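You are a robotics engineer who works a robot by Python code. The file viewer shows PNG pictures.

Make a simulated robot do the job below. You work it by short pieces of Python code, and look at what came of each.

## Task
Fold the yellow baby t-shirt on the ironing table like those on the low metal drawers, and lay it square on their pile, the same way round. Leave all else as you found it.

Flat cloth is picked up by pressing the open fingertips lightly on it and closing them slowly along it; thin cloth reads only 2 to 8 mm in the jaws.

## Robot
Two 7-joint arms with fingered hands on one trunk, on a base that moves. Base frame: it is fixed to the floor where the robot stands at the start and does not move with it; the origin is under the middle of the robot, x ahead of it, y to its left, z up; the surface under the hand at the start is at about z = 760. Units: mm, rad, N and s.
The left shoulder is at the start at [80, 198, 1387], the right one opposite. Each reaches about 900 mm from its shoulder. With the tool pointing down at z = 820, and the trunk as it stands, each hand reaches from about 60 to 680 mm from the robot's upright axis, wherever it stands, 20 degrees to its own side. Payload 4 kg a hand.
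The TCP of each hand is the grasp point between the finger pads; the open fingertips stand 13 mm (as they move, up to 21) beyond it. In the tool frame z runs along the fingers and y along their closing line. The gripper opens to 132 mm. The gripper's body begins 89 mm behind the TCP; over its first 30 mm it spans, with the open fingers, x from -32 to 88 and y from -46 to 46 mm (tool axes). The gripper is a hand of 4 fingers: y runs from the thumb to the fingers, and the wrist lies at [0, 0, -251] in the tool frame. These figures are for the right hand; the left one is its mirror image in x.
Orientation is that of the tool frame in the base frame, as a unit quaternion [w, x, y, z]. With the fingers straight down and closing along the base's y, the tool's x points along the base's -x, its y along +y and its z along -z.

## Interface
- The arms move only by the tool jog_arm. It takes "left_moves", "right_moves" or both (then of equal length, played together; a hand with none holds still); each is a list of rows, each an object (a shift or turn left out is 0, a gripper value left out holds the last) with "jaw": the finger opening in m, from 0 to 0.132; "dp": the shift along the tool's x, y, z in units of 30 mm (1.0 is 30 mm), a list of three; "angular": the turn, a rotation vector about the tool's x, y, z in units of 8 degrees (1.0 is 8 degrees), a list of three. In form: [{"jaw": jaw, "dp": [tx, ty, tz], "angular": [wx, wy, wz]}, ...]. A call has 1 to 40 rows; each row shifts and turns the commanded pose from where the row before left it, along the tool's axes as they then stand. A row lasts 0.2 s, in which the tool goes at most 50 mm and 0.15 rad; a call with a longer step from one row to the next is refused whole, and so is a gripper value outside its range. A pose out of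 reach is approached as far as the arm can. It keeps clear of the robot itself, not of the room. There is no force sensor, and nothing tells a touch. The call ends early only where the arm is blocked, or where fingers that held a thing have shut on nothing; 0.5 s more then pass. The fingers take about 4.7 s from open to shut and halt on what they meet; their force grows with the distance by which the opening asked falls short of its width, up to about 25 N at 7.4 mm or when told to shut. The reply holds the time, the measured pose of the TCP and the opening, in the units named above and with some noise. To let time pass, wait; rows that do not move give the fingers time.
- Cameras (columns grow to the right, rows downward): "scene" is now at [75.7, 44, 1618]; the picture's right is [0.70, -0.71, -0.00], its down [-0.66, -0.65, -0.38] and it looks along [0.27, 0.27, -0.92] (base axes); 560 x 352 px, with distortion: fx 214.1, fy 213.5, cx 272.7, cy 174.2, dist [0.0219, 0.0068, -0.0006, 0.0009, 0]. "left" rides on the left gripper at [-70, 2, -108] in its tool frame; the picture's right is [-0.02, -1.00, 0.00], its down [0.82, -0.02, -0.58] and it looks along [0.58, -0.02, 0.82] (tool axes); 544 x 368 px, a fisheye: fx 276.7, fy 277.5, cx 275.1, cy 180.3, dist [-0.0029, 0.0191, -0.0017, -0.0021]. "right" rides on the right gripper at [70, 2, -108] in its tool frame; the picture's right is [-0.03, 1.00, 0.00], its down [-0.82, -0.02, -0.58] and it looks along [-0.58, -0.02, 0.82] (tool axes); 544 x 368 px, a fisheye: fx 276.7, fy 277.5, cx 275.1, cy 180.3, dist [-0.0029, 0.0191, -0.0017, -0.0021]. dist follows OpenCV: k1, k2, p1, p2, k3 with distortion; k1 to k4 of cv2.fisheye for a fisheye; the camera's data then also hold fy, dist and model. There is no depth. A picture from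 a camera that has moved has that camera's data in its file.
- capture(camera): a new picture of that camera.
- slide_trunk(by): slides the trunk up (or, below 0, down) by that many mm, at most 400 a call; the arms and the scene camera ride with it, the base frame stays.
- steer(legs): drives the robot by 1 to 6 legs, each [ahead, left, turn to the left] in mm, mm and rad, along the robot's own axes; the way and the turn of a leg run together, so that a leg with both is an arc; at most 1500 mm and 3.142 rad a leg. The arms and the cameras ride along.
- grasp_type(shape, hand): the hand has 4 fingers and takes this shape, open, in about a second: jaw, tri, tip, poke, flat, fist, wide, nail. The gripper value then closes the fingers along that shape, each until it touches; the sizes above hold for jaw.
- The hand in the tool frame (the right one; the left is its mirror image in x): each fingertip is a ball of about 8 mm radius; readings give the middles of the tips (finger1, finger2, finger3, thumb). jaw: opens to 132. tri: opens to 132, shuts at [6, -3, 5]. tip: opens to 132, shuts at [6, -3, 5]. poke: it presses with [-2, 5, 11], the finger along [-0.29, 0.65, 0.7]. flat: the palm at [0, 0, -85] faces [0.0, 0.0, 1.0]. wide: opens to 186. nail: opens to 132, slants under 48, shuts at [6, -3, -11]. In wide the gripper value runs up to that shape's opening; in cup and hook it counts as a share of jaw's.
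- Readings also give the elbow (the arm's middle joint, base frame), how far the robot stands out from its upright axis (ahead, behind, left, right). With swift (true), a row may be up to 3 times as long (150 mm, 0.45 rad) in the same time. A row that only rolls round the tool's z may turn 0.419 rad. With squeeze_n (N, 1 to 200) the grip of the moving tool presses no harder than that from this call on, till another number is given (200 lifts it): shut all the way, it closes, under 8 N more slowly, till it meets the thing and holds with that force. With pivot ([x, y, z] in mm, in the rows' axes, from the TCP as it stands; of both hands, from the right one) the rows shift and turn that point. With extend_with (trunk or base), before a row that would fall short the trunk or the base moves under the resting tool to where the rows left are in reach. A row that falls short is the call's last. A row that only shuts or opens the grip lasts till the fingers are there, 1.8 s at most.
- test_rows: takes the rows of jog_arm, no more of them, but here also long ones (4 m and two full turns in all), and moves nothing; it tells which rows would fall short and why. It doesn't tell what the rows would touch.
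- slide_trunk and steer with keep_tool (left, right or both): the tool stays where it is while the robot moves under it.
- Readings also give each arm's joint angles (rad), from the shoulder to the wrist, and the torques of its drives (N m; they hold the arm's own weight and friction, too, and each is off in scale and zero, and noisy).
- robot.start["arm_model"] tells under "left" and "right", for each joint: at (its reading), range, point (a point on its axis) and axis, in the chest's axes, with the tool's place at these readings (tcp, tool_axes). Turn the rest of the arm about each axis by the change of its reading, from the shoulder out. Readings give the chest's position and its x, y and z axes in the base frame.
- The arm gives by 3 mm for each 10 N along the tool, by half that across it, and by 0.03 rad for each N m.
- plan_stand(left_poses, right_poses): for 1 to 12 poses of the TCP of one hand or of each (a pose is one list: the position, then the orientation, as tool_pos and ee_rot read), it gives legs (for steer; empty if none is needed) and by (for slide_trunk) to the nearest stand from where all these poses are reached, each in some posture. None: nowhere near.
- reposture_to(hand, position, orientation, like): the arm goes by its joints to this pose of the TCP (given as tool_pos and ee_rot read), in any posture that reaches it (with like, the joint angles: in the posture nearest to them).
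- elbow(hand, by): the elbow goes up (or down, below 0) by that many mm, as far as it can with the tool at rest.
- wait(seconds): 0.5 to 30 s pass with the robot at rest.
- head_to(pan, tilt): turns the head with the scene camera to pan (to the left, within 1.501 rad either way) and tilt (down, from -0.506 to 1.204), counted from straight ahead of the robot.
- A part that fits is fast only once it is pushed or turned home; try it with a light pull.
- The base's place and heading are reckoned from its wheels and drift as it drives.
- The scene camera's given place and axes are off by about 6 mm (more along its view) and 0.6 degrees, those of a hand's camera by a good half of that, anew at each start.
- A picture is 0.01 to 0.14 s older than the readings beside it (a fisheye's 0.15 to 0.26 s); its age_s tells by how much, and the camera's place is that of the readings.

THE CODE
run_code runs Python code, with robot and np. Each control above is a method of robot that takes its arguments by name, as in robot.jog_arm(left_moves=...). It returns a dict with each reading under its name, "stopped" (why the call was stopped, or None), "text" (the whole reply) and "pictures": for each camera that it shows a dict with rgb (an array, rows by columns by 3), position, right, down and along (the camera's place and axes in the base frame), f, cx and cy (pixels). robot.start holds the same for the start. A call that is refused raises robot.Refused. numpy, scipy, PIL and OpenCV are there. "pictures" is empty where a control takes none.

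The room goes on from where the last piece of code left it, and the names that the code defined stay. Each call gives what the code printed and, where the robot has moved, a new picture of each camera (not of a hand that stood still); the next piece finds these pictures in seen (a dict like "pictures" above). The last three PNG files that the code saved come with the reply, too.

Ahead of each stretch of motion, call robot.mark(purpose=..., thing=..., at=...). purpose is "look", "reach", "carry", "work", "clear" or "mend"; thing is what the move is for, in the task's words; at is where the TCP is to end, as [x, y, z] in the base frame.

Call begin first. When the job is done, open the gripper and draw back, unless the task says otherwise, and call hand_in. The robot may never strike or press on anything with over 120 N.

Request:
begin()

```text
The code runs in /workdir/runs/start0.
clock: 0.0
left_tool_pos: [307.4, 432.0, 988.7]
left_ee_rot: [-0.001, 0.0, 1.0, 0.001]
left_width: 131.7
left_shape: jaw
left_fingertips: [[-17.9, 74.1, 5.1], [17.7, 73.8, 4.9], [17.5, -74.1, 6.0], [-18.1, -74.1, 5.4]]
left_joint angles: [0.801, -0.665, 1.356, 1.306, 1.101, -2.646, 1.871]
left_joint torques: [-0.61, 4.68, 10.82, 6.96, 0.17, -0.03, -0.24]
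left_elbow: [102.0, 220.0, 1149.0]
right_tool_pos: [527.4, 69.5, 952.6]
right_ee_rot: [-0.001, 0.0, 1.0, 0.0]
right_width: 131.7
right_shape: jaw
right_fingertips: [[18.8, 74.4, 4.7], [-17.7, 73.9, 5.3], [-18.4, -73.9, 5.7], [18.8, -74.1, 5.3]]
right_joint angles: [-0.538, 0.663, -0.12, 1.395, 2.145, 2.515, 1.112]
right_joint torques: [-0.57, 17.08, 12.77, 3.8, 0.03, 0.23, 0.04]
right_elbow: [270.0, -84.0, 1130.0]
trunk travel left (down, up): [-797.0, 43.0]
robot x, y, heading: [-1.5, 2.1, 0.003]
stands out: [580.0, 280.0, 520.0, 290.0]
chest position: [2.6, 1.7, 1387.0]
chest axes: [[1.0, 0.0, -0.0019], [0.0, 1.0, -0.0012], [0.0019, 0.0012, 1.0]]
head pan, tilt: [0.778, 1.178]
at 0 s; pictures: scene, right, left
```

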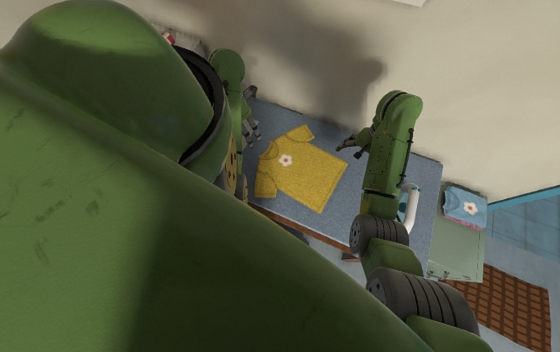

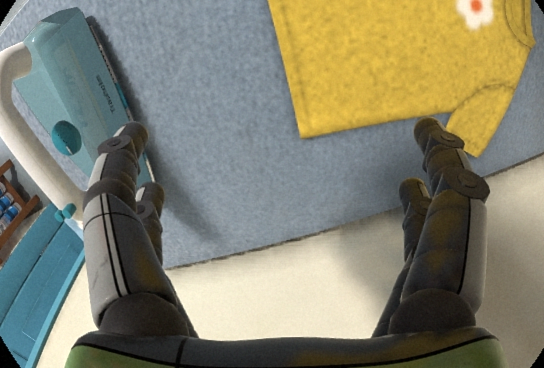

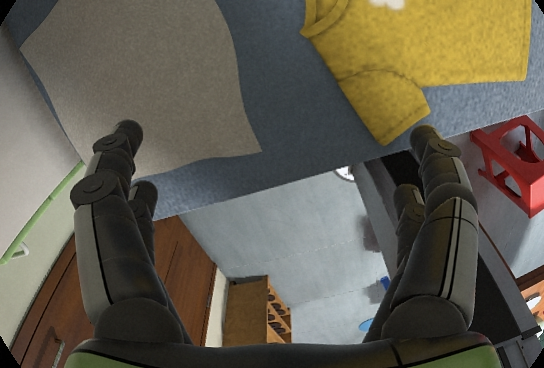

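```python
import numpy as np, cv2, os
from PIL import Image
s=robot.start
print(s.keys())
for k,v in s.items():
    if k!='pictures': print(k,v)
for c,p in s['pictures'].items():
    print(c,{k:(v if k!='rgb' else v.shape) for k,v in p.items()})
def save(name,rgb,scale=3,crop=None):
    im=Image.fromarray(np.asarray(rgb).astype(np.uint8))
    if crop: im=im.crop(crop)
    im=im.resize((int(im.width*scale),int(im.height*scale)),Image.LANCZOS)
    im.save(name)
save('s0.png',s['pictures']['scene']['rgb'],3)
print(os.getcwd(), os.listdir('.'))
```

```text
dict_keys(['stopped', 'text', 'clock', 'left_tool_pos', 'left_ee_rot', 'left_width', 'left_shape', 'left_fingertips', 'left_joint angles', 'left_joint torques', 'left_elbow', 'right_tool_pos', 'right_ee_rot', 'right_width', 'right_shape', 'right_fingertips', 'right_joint angles', 'right_joint torques', 'right_elbow', 'trunk travel left (down, up)', 'robot x, y, heading', 'stands out', 'chest position', 'chest axes', 'head pan, tilt', 'pictures', 'arm_model'])
stopped None
text clock: 0.0
left_tool_pos: [307.4, 432.0, 988.7]
left_ee_rot: [-0.001, 0.0, 1.0, 0.001]
left_width: 131.7
left_shape: jaw
left_fingertips: [[-17.9, 74.1, 5.1], [17.7, 73.8, 4.9], [17.5, -74.1, 6.0], [-18.1, -74.1, 5.4]]
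left_joint angles: [0.801, -0.665, 1.356, 1.306, 1.101, -2.646, 1.871]
left_joint torques: [-0.61, 4.68, 10.82, 6.96, 0.17, -0.03, -0.24]
left_elbow: [102.0, 220.0, 1149.0]
right_tool_pos: [527.4, 69.5, 952.6]
right_ee_rot: [-0.001, 0.0, 1.0, 0.0]
right_width: 131.7
right_shape: jaw
right_fingertips: [[18.8, 74.4, 4.7], [-17.7, 73.9, 5.3], [-18.4, -73.9, 5.7], [18.8, -74.1, 5.3]]
right_joint angles: [-0.538, 0.663, -0.12, 1.395, 2.145, 2.515, 1.112]
right_joint torques: [-0.57, 17.08, 12.77, 3.8, 0.03, 0.23, 0.04]
right_elbow: [270.0, -84.0, 1130.0]
trunk travel left (down, up): [-797.0, 43.0]
robot x, y, heading: [-1.5, 2.1, 0.003]
stands out: [580.0, 280.0, 520.0, 290.0]
chest position: [2.6, 1.7, 1387.0]
chest axes: [[1.0, 0.0, -0.0019], [0.0, 1.0, -0.0012], [0.0019, 0.0012, 1.0]]
head pan, tilt: [0.778, 1.178]
clock 0.0
left_tool_pos [307.4, 432.0, 988.7]
left_ee_rot [-0.001, 0.0, 1.0, 0.001]
left_width 131.7
left_shape jaw
left_fingertips [[-17.9, 74.1, 5.1], [17.7, 73.8, 4.9], [17.5, -74.1, 6.0], [-18.1, -74.1, 5.4]]
left_joint angles [0.801, -0.665, 1.356, 1.306, 1.101, -2.646, 1.871]
left_joint torques [-0.61, 4.68, 10.82, 6.96, 0.17, -0.03, -0.24]
left_elbow [102.0, 220.0, 1149.0]
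right_tool_pos [527.4, 69.5, 952.6]
right_ee_rot [-0.001, 0.0, 1.0, 0.0]
right_width 131.7
right_shape jaw
right_fingertips [[18.8, 74.4, 4.7], [-17.7, 73.9, 5.3], [-18.4, -73.9, 5.7], [18.8, -74.1, 5.3]]
right_joint angles [-0.538, 0.663, -0.12, 1.395, 2.145, 2.515, 1.112]
right_joint torques [-0.57, 17.08, 12.77, 3.8, 0.03, 0.23, 0.04]
right_elbow [270.0, -84.0, 1130.0]
trunk travel left (down, up) [-797.0, 43.0]
robot x, y, heading [-1.5, 2.1, 0.003]
stands out [580.0, 280.0, 520.0, 290.0]
chest position [2.6, 1.7, 1387.0]
chest axes [[1.0, 0.0, -0.0019], [0.0, 1.0, -0.0012], [0.0019, 0.0012, 1.0]]
head pan, tilt [0.778, 1.178]
arm_model {'left': {'at': [0.80163, -0.66549, 1.35595, 1.30463, 1.102, -2.64662, 1.87134], 'range': [[-1.8675, 1.8675], [-1.15192, 2.16421], [-0.45379, 1.65806], [0.03491, 2.56563], [-2.86234, 2.86234], [-2.86234, 2.86234], [-3.00197, 3.00197]], 'point': [[77.2, 195.7, 100.6], [77.4, 195.8, 0.5], [5.5, 121.5, -131.8], [99.4, 218.4, -238.0], [171.6, 293.0, -230.4], [303.0, 428.7, -144.6], [303.2, 429.0, -214.6]], 'axis': [[-0.0019, -0.0012, 1.0], [0.7185, -0.6955, 0.0005], [0.7185, -0.6955, 0.0005], [0.7185, -0.6955, 0.0005], [-0.6331, -0.6543, -0.4137], [-0.2581, -0.8287, 0.4966], [-0.0028, -0.0034, 1.0]], 'slides': [False, False, False, False, False, False, False], 'tcp': [303.7, 429.6, -396.0], 'tool_axes': [[-1.0, 0.0004, -0.0027], [0.0004, 1.0, 0.0034], [0.0028, 0.0034, -1.0]]}, 'right': {'at': [-0.53774, 0.66305, -0.12113, 1.39504, 2.14571, 2.51519, 1.1123], 'range': [[-1.8675, 1.8675], [-1.15192, 2.16421], [-0.45379, 1.65806], [0.03491, 2.56563], [-2.86234, 2.86234], [-2.86234, 2.86234], [-3.00197, 3.00197]], 'point': [[77.2, -199.4, 100.1], [77.4, -199.2, 0.0], [166.4, -146.1, -132.1], [267.6, -85.8, -257.1], [356.9, -32.5, -255.5], [523.2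, 66.7, -180.8], [523.4, 66.8, -250.8]], 'axis': [[0.0019, 0.0012, -1.0], [0.5122, -0.8588, -0.0001], [0.5122, -0.8588, -0.0001], [0.5122, -0.8588, -0.0001], [0.8012, 0.4778, 0.3601], [0.3843, 0.7775, -0.4978], [0.0025, 0.0018, -1.0]], 'slides': [False, False, False, False, False, False, False], 'tcp': [523.8, 67.1, -432.2], 'tool_axes': [[-1.0, -0.0001, -0.0025], [-0.0001, 1.0, 0.0018], [0.0025, 0.0018, -1.0]]}}
scene {'position': array([  75.7,   44. , 1618. ]), 'right': array([ 7.022e-01, -7.119e-01, -4.000e-04]), 'down': array([-0.6583, -0.6491, -0.3813]), 'along': array([ 0.2712,  0.2681, -0.9244]), 'f': 214.1, 'cx': 272.7, 'cy': 174.2, 'fy': 213.5, 'dist': array([ 0.0219,  0.0068, -0.0006,  0.0009,  0.    ]), 'model': 'radial', 'age_s': 0.028, 'rgb': (352, 560, 3)}
right {'position': array([ 459.2,   69.5, 1059.5]), 'right': array([ 2.440e-02,  9.997e-01, -8.000e-04]), 'down': array([ 0.8173, -0.0195,  0.5759]), 'along': array([ 0.5757, -0.0147, -0.8176]), 'f': 276.7, 'cx': 275.1, 'cy': 180.3, 'fy': 277.5, 'dist': array([-0.0029,  0.0191, -0.0017, -0.0021]), 'model': 'fisheye', 'age_s': 0.195, 'rgb': (368, 544, 3)}
left {'position': array([ 377.8,  432.6, 1096.2]), 'right': array([ 0.0259, -0.9997, -0.001 ]), 'down': array([-0.815 , -0.0217,  0.5791]), 'along': array([-0.5789, -0.0142, -0.8153]), 'f': 276.7, 'cx': 275.1, 'cy': 180.3, 'fy': 277.5, 'dist': array([-0.0029,  0.0191, -0.0017, -0.0021]), 'model': 'fisheye', 'age_s': 0.261, 'rgb': (368, 544, 3)}
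/workdir/runs/start0 ['now.json', '.link', 's0.png', '.new', '.mark', '.shown', 'printed.txt', 'pics']
at 0 s; pictures: s0.png
```

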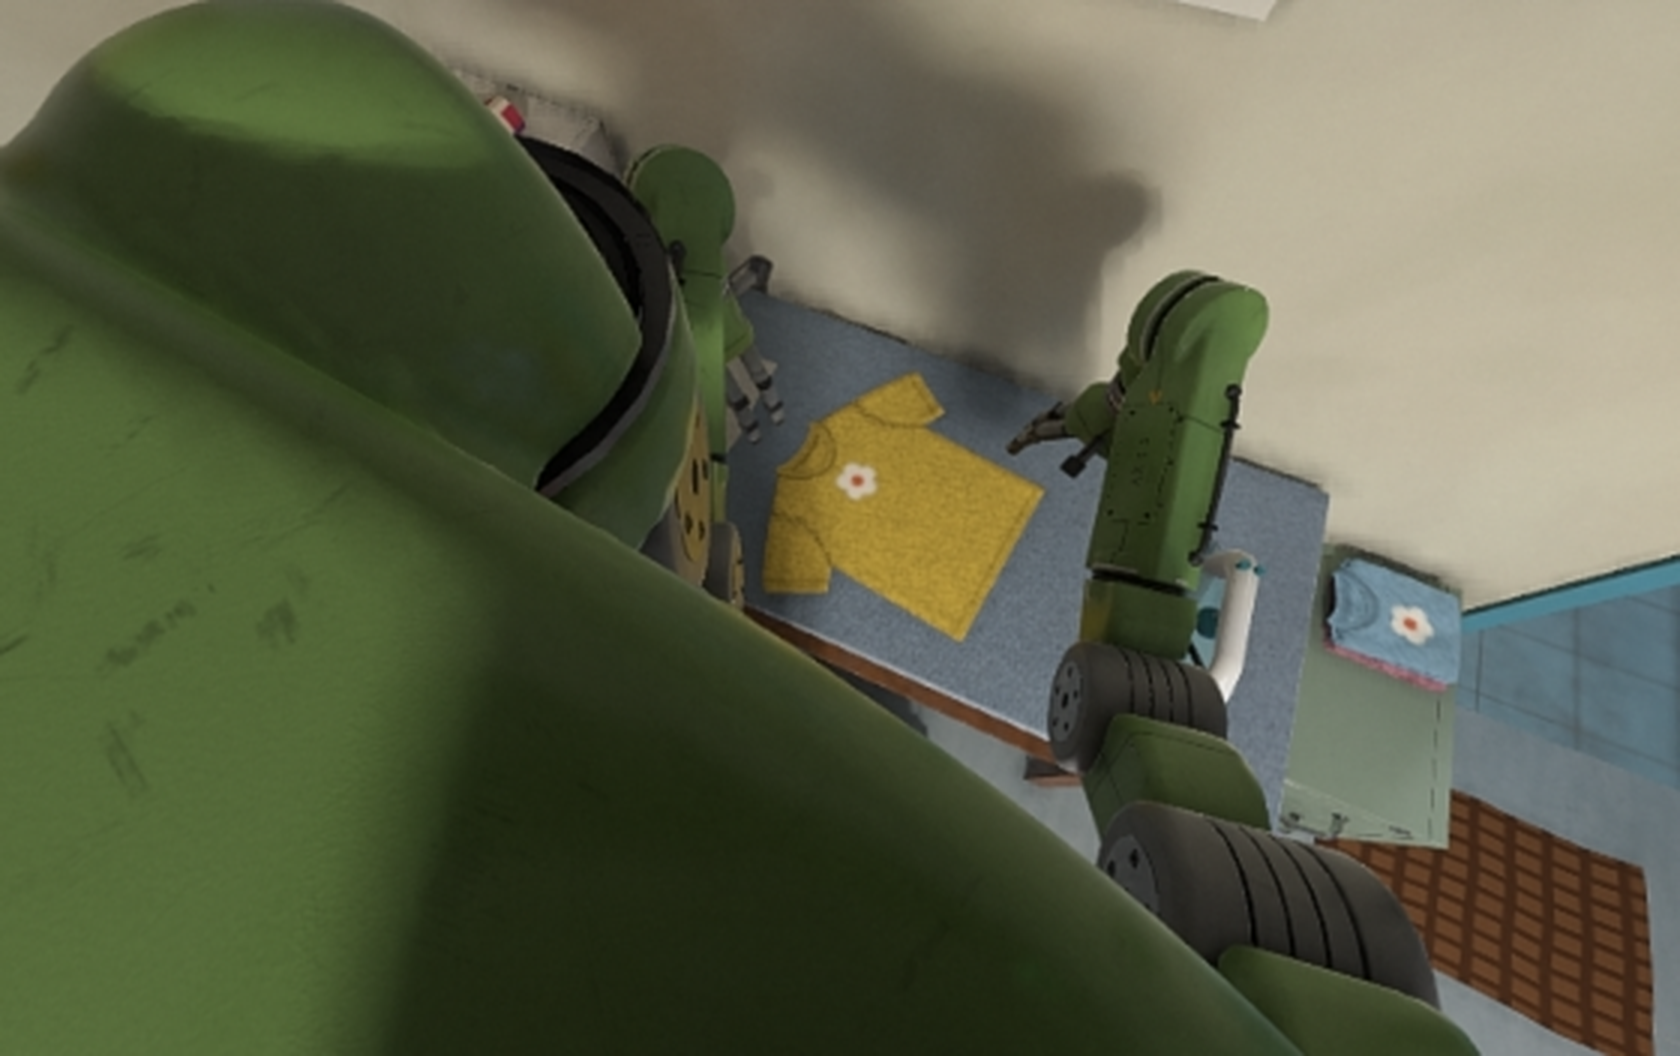

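```python
def ray(p,uv):
    uv=np.asarray(uv,float).reshape(-1,1,2)
    K=np.array([[p['f'],0,p['cx']],[0,p.get('fy',p['f']),p['cy']],[0,0,1]])
    if p['model']=='fisheye':
        n=cv2.fisheye.undistortPoints(uv,K,np.asarray(p['dist'],float).reshape(4,1))
    else:
        n=cv2.undistortPoints(uv,K,np.asarray(p['dist'],float))
    n=n.reshape(-1,2)
    d=n[:,0:1]*p['right']+n[:,1:2]*p['down']+p['along']
    return d/np.linalg.norm(d,axis=1,keepdims=True)
def onz(p,uv,z):
    d=ray(p,uv); t=(z-p['position'][2])/d[:,2]
    return p['position']+d*t[:,None]
def proj(p,P):
    P=np.asarray(P,float).reshape(-1,3)-p['position']
    c=np.stack([P@p['right'],P@p['down'],P@p['along']],1)
    D=np.asarray(p['dist'],float)
    if p['model']=='fisheye':
        r=np.hypot(c[:,0],c[:,1]); th=np.arctan2(r,c[:,2])
        td=th*(1+D[0]*th**2+D[1]*th**4+D[2]*th**6+D[3]*th**8)
        x=c[:,0]/np.maximum(r,1e-9)*td; y=c[:,1]/np.maximum(r,1e-9)*td
    else:
        a=c[:,0]/c[:,2]; b=c[:,1]/c[:,2]; r2=a*a+b*b
        k=1+D[0]*r2+D[1]*r2**2+D[4]*r2**3
        x=a*k+2*D[2]*a*b+D[3]*(r2+2*a*a); y=b*k+D[2]*(r2+2*b*b)+2*D[3]*a*b
        x[c[:,2]<=0]=1e3
    return np.stack([x*p['f']+p['cx'],y*p.get('fy',p['f'])+p['cy']],1)
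def ortho(p,z,x0,x1,y0,y1,res=1.0,grid=50,name=None):
    # picture up = +x, picture left = +y
    xs=np.arange(x1,x0,-res); ys=np.arange(y1,y0,-res)
    X,Y=np.meshgrid(xs,ys,indexing='ij')
    uv=proj(p,np.stack([X.ravel(),Y.ravel(),np.full(X.size,z)],1)).astype(np.float32)
    im=cv2.remap(np.ascontiguousarray(p['rgb']).astype(np.uint8),uv[:,0].reshape(X.shape),uv[:,1].reshape(X.shape),cv2.INTER_CUBIC)
    raw=im.copy()
    if grid:
        ov=im.copy()
        for x in np.arange(np.ceil(x0/grid)*grid,x1,grid):
            r=int(round((x1-x)/res)); cv2.line(ov,(0,r),(im.shape[1],r),(255,255,255),1)
        for y in np.arange(np.ceil(y0/grid)*grid,y1,grid):
            c=int(round((y1-y)/res)); cv2.line(ov,(c,0),(c,im.shape[0]),(255,255,255),1)
        im=cv2.addWeighted(ov,0.3,im,0.7,0)
        for x in np.arange(np.ceil(x0/grid)*grid,x1,grid):
            r=int(round((x1-x)/res)); cv2.putText(im,str(int(x)),(2,r-2),0,0.45,(255,0,0),1)
        for y in np.arange(np.ceil(y0/grid)*grid,y1,grid):
            c=int(round((y1-y)/res)); cv2.putText(im,str(int(y)),(c+2,12),0,0.45,(255,0,0),1)
    if name: Image.fromarray(im).save(name)
    return raw
P0=s['pictures']
save('a.png',P0['scene']['rgb'],10,(410,165,510,295))
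ortho(P0['scene'],760,50,800,-600,700,1.0,name='b.png');
ortho(P0['right'],760,200,750,-300,500,0.7,name='c.png');
```

```text
at 0 s; pictures: a.png, b.png, c.png
```

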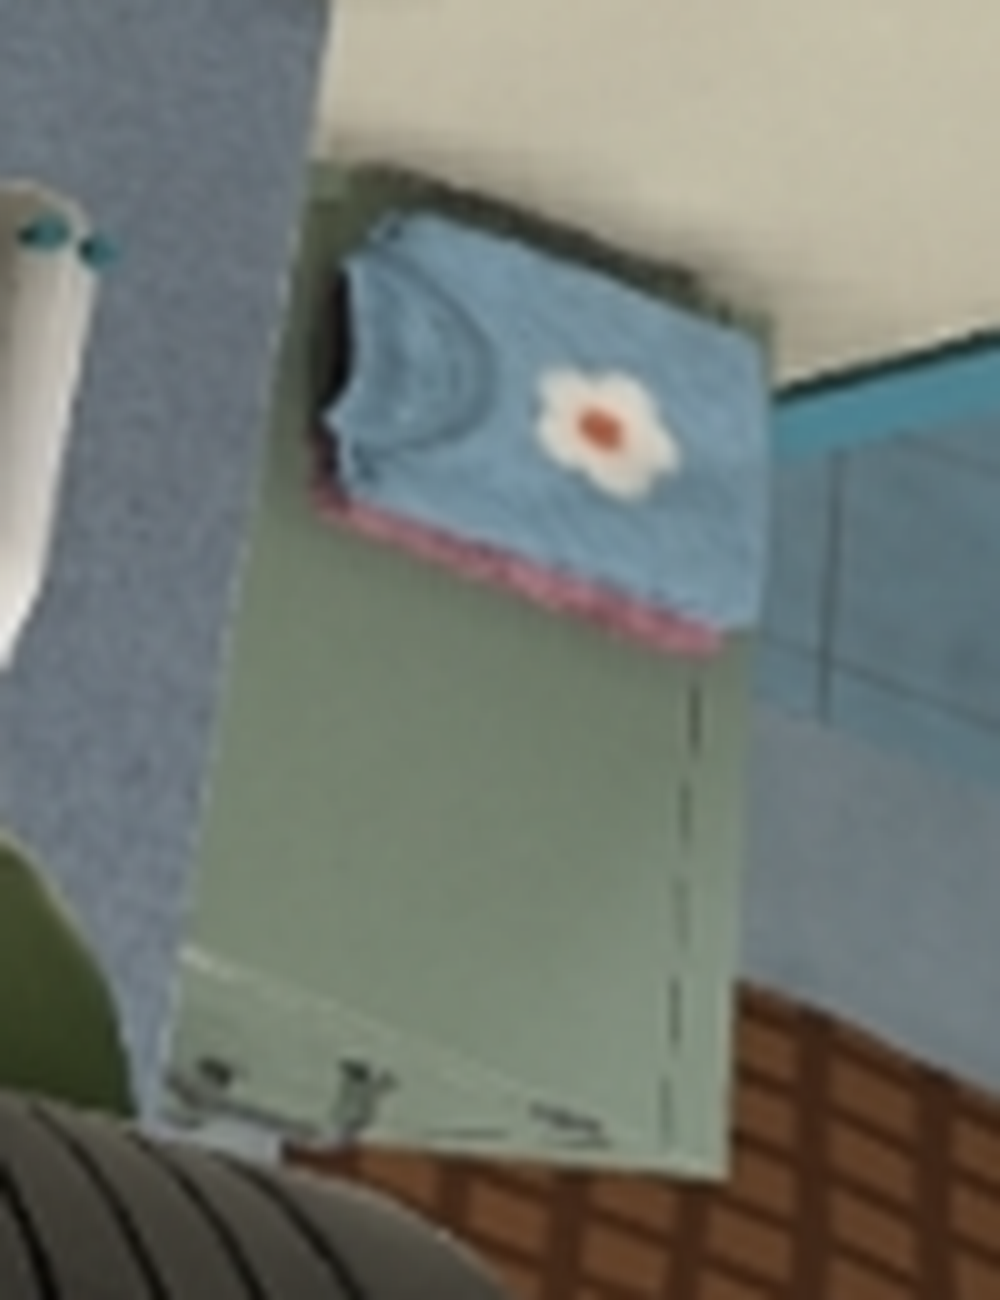

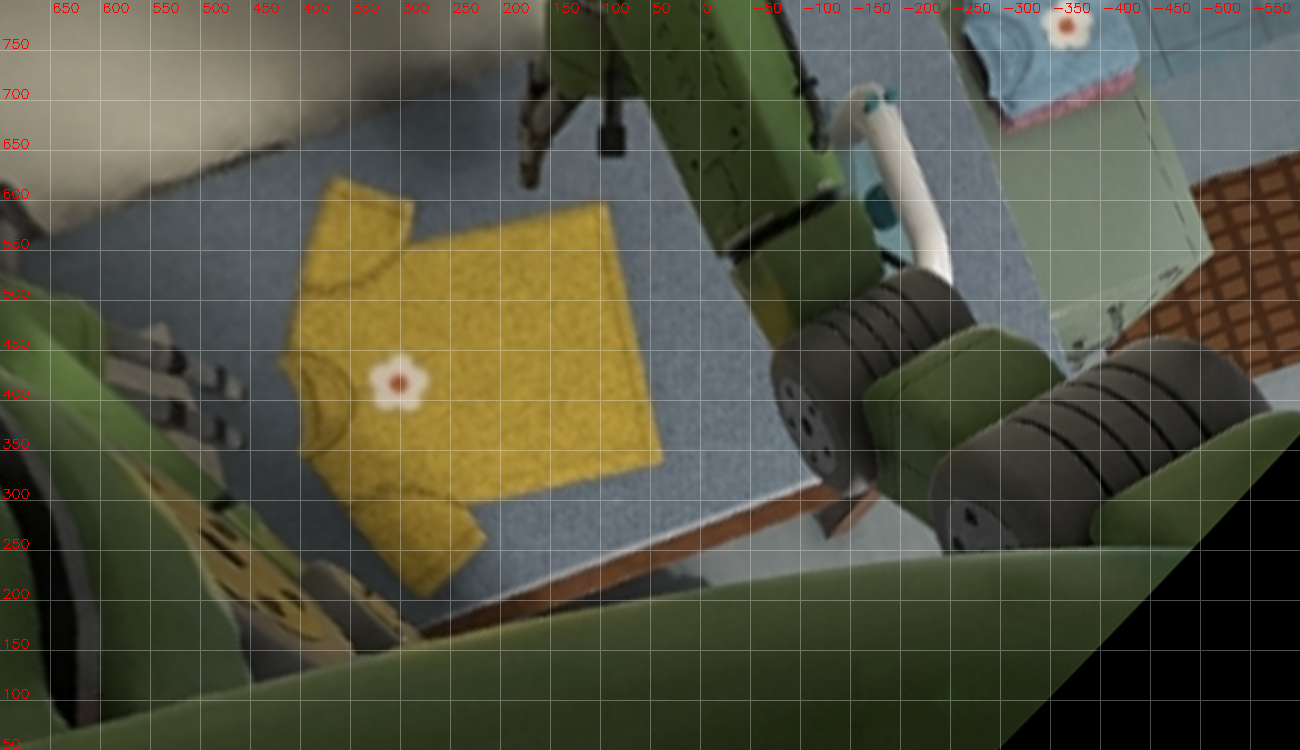

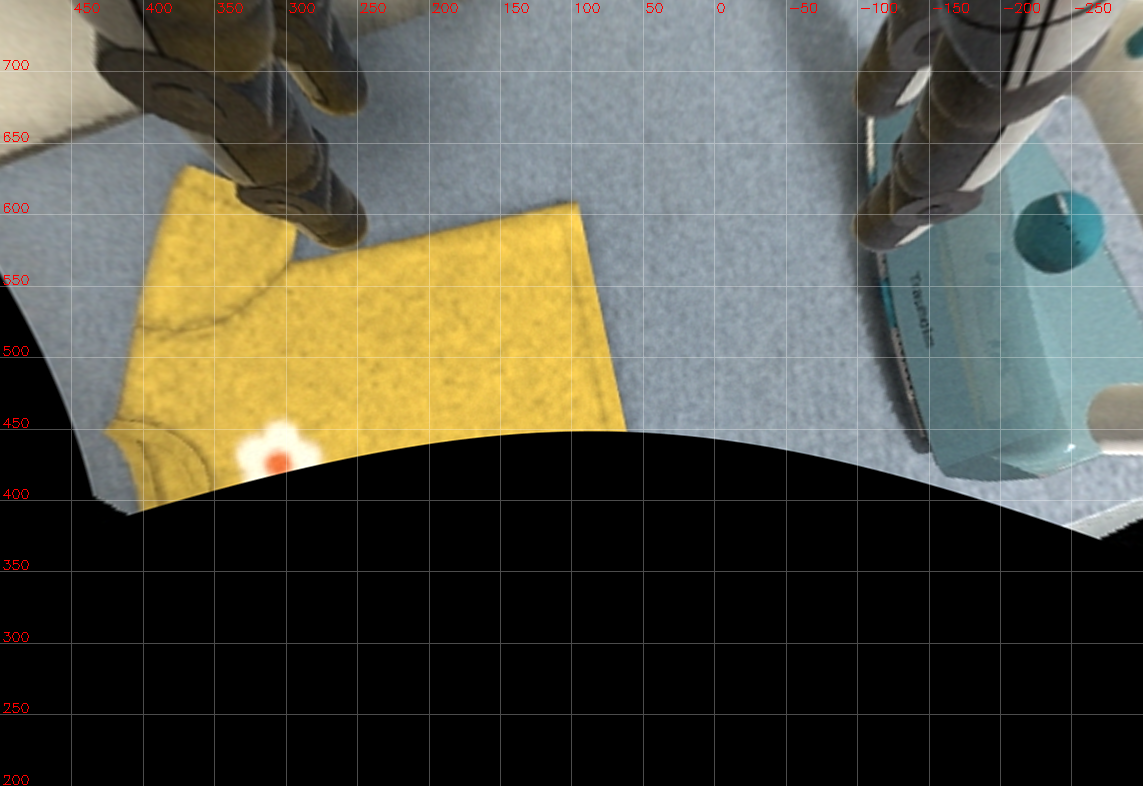

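```python
def cap(c,n=4):
    ps=[robot.capture(camera=c) for _ in range(n)]
    ps=[p['pictures'][c] if 'pictures' in p else p for p in ps]
    q=dict(ps[-1]); q['rgb']=np.mean([p['rgb'].astype(float) for p in ps],0).round().astype(np.uint8)
    for k in ['position','right','down','along']: q[k]=np.mean([p[k] for p in ps],0)
    return q
A={c:cap(c,6) for c in ['scene','left','right']}
ortho(A['left'],760,50,600,0,900,0.8,name='a.png');
save('b.png',A['right']['rgb'],2.5)
save('c.png',A['left']['rgb'],2.5)
print(proj(A['right'],[[857,-415,632]]))
```

```text
[[ 87.16013257 215.41807241]]
at 0 s; pictures: a.png, b.png, c.png
```

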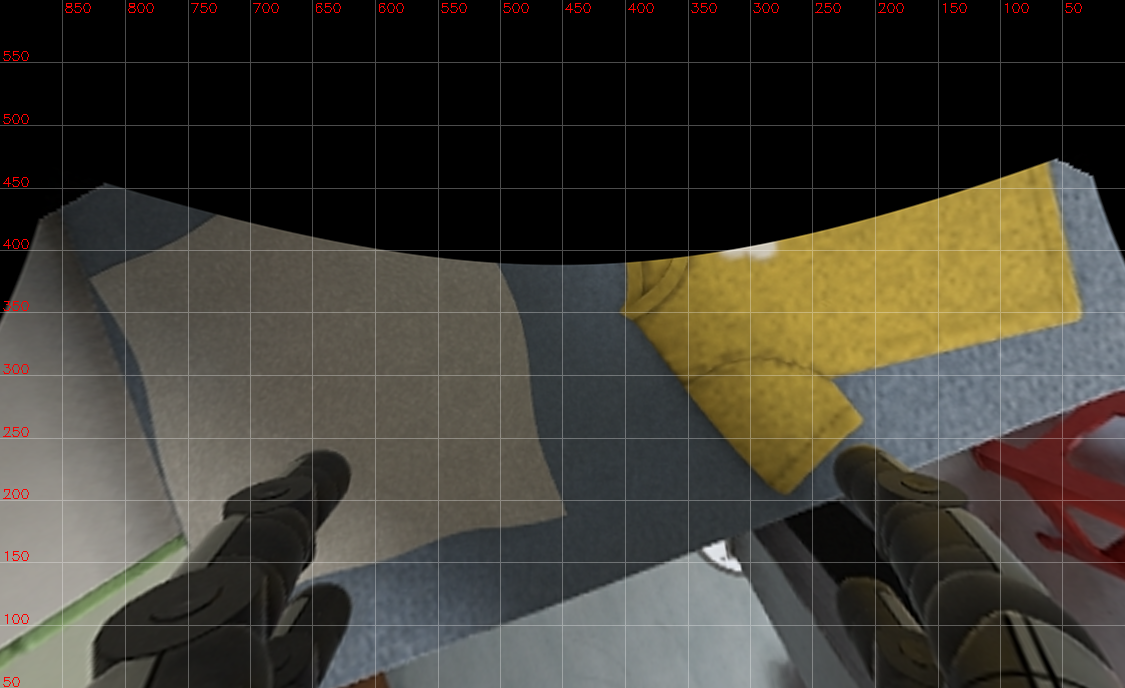

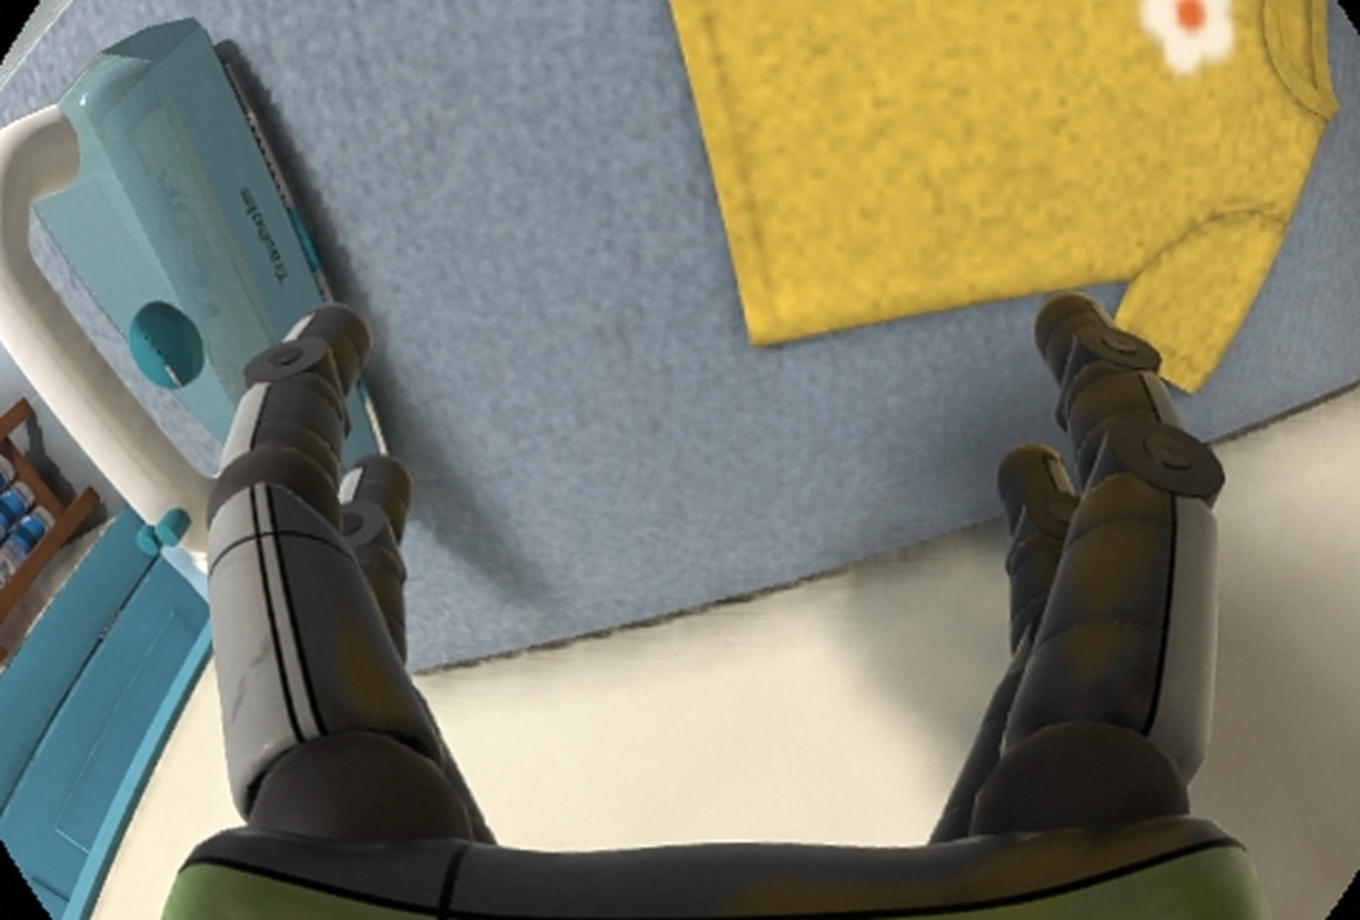

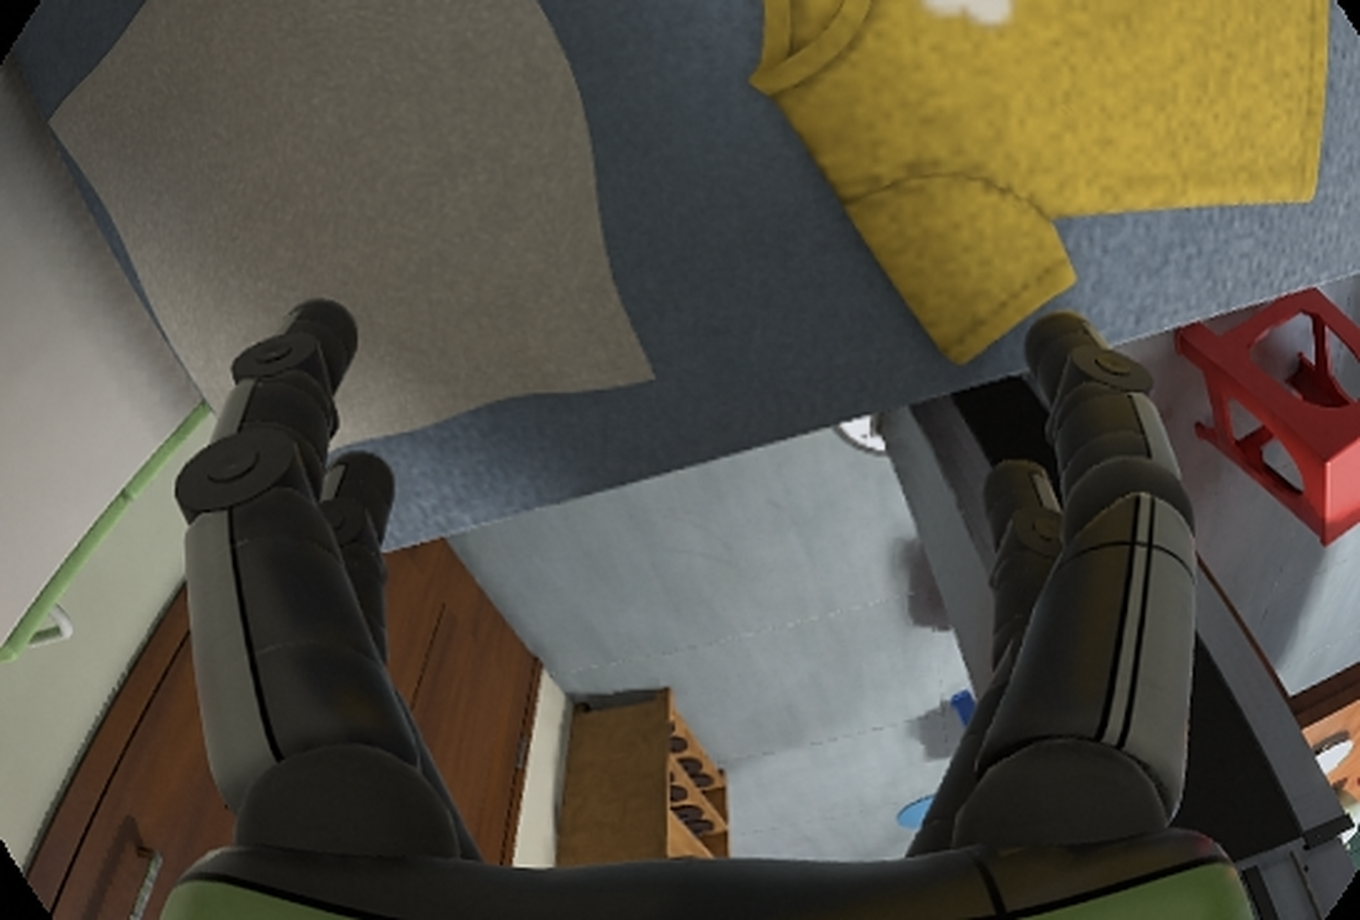

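```python
robot.mark(purpose="look",thing="pile on the low metal drawers",at=[527,70,953])
r=robot.head_to(pan=-0.75,tilt=1.05)
print(r['text'])
B=cap('scene',6)
print({k:v for k,v in B.items() if k!='rgb'})
save('a.png',B['rgb'],3)
```

```text
clock: 2.0
left_tool_pos: [307.3, 432.0, 988.9]
left_ee_rot: [-0.001, 0.0, 1.0, 0.0]
left_width: 131.7
left_shape: jaw
left_fingertips: [[-17.9, 74.1, 5.1], [17.7, 73.8, 4.9], [17.5, -74.1, 6.0], [-18.1, -74.1, 5.4]]
left_joint angles: [0.801, -0.665, 1.358, 1.302, 1.103, -2.648, 1.873]
left_joint torques: [-0.58, 4.38, 10.88, 6.95, 0.18, -0.03, -0.23]
left_elbow: [102.0, 220.0, 1149.0]
right_tool_pos: [527.4, 69.3, 952.8]
right_ee_rot: [-0.001, 0.0, 1.0, -0.001]
right_width: 131.7
right_shape: jaw
right_fingertips: [[18.8, 74.4, 4.7], [-17.7, 73.9, 5.3], [-18.4, -73.9, 5.7], [18.8, -74.1, 5.3]]
right_joint angles: [-0.538, 0.663, -0.12, 1.395, 2.143, 2.519, 1.11]
right_joint torques: [-0.74, 17.01, 12.98, 3.26, 0.13, 0.15, 0.09]
right_elbow: [270.0, -84.0, 1130.0]
trunk travel left (down, up): [-797.0, 43.0]
robot x, y, heading: [-1.5, 2.1, 0.003]
stands out: [580.0, 280.0, 520.0, 290.0]
chest position: [2.6, 1.7, 1387.0]
chest axes: [[1.0, 0.0, -0.0019], [0.0, 1.0, -0.0012], [0.0019, 0.0012, 1.0]]
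head pan, tilt: [-0.75, 1.051]
{'position': array([  83.8,  -45.3, 1626.2]), 'right': array([-0.6818, -0.7315,  0.0022]), 'down': array([-0.6359,  0.5913, -0.4959]), 'along': array([ 0.3615, -0.3395, -0.8684]), 'f': 214.1, 'cx': 272.7, 'cy': 174.2, 'fy': 213.5, 'dist': array([ 0.0219,  0.0068, -0.0006,  0.0009,  0.    ]), 'model': 'radial', 'age_s': 0.043}
at 2 s; pictures: scene, a.png
```

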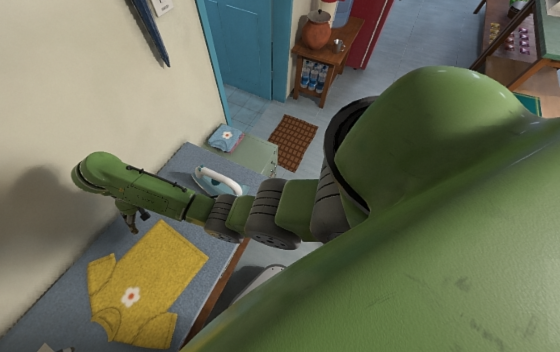

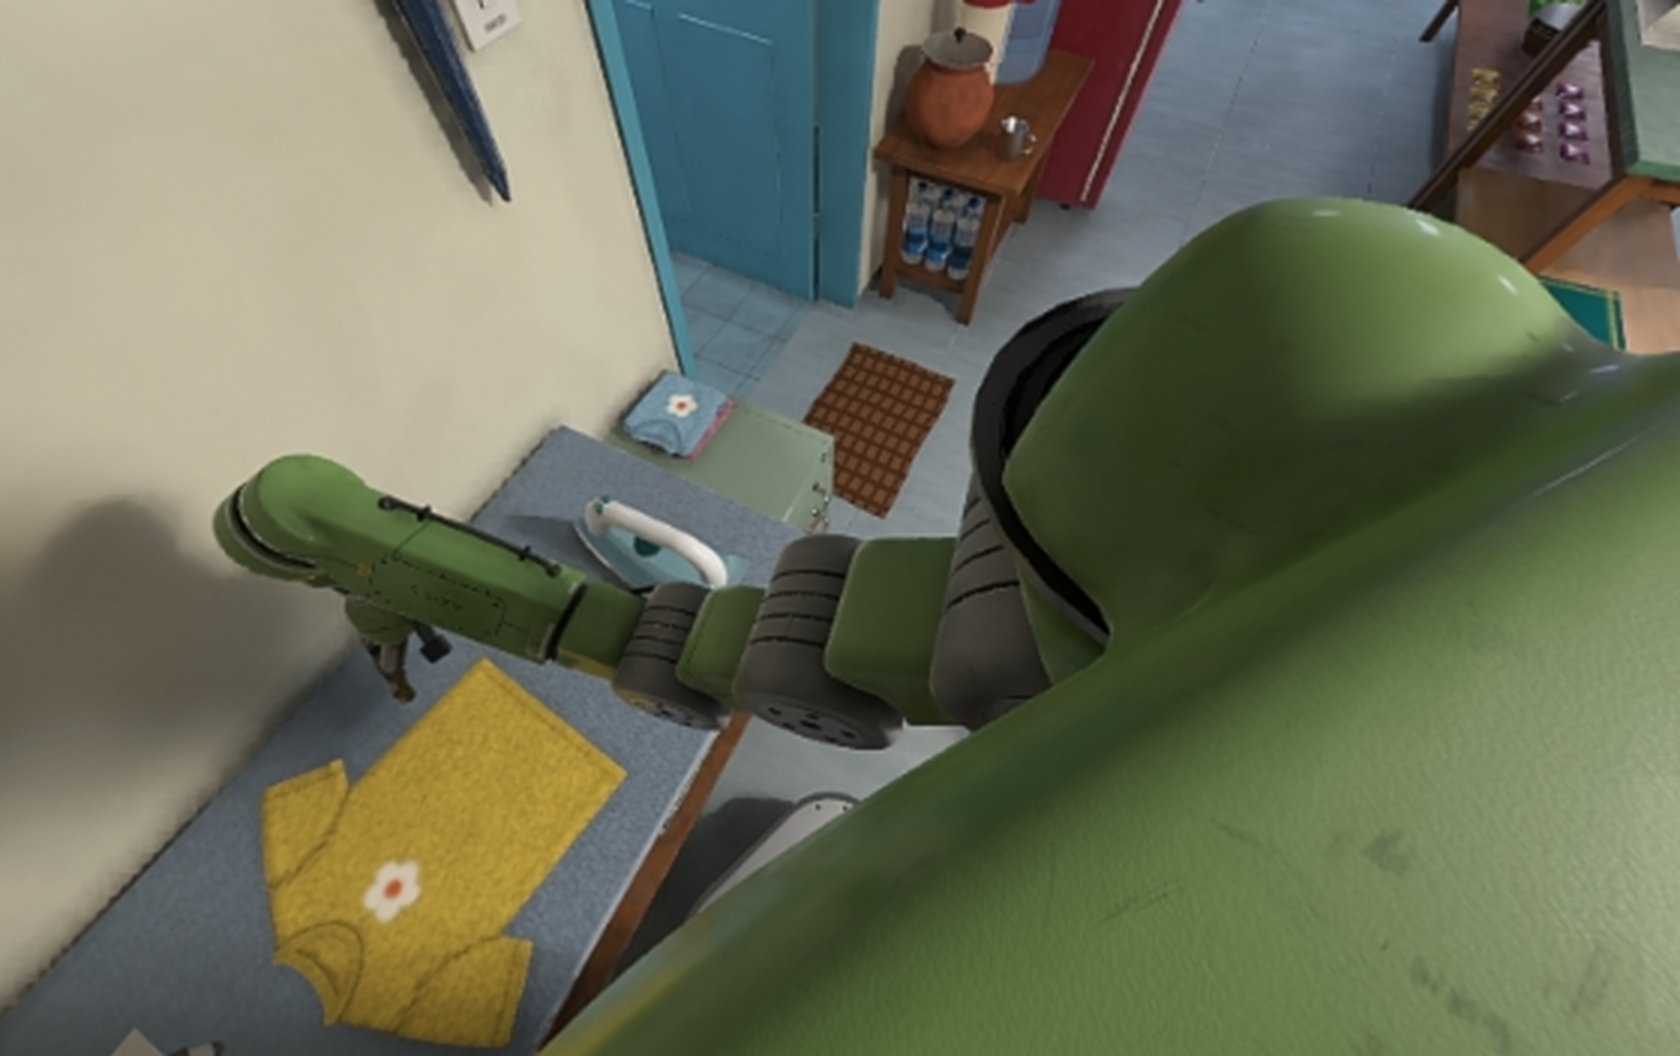

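```python
def tri(obs):
    M=np.zeros((3,3)); b=np.zeros(3); L=[]
    for p,uv in obs:
        d=ray(p,uv)[0]; Q=np.eye(3)-np.outer(d,d); M+=Q; b+=Q@p['position']; L.append((Q,p['position']))
    X=np.linalg.solve(M,b)
    return X,[round(float(np.linalg.norm(Q@(X-o))),1) for Q,o in L]
def redc(p,uv,w=5):
    u,v=int(round(uv[0])),int(round(uv[1]))
    v0=max(v-w,0)
    a=p['rgb'][v0:v+w+1,u-w:u+w+1].astype(float)
    sc=np.clip((a[...,0]-a[...,1])/(a[...,0]+1)-0.25,0,None)
    yy,xx=np.mgrid[v0:v+w+1,u-w:u+w+1]
    return np.array([(xx*sc).sum()/sc.sum(),(yy*sc).sum()/sc.sum()])
f1=redc(A['scene'],(470,208)); f2=redc(B,(227,135),3)
print(f1,f2,tri([(A['scene'],f1),(B,f2)]))
g1=redc(A['scene'],(285,160),4); g2=redc(B,(131,296),4); g3=redc(A['right'],(476,5),8)
print(g1,g2,g3,tri([(A['scene'],g1),(B,g2)]),tri([(A['scene'],g1),(B,g2),(A['right'],g3)]))
save('a.png',B['rgb'],14,(195,110,285,185))
ortho(B,760,50,850,-500,700,1.0,name='b.png');
ortho(A['scene'],630,450,1050,-700,-200,0.6,name='c.png');
```

```text
[469.64818715 207.53155653] [226.62604666 134.93780993] (array([ 794.94560025, -377.17649614,  737.84239912]), [1.9, 1.9])
[285.29361439 159.78725752] [130.72813175 295.80339316] [475.70650055   4.9081555 ] (array([400.38244926, 287.43799271, 809.62396047]), [3.4, 3.4]) (array([423.18281278, 307.74702429, 754.24757684]), [5.5, 3.4, 2.1])
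at 2 s; pictures: a.png, b.png, c.png
```

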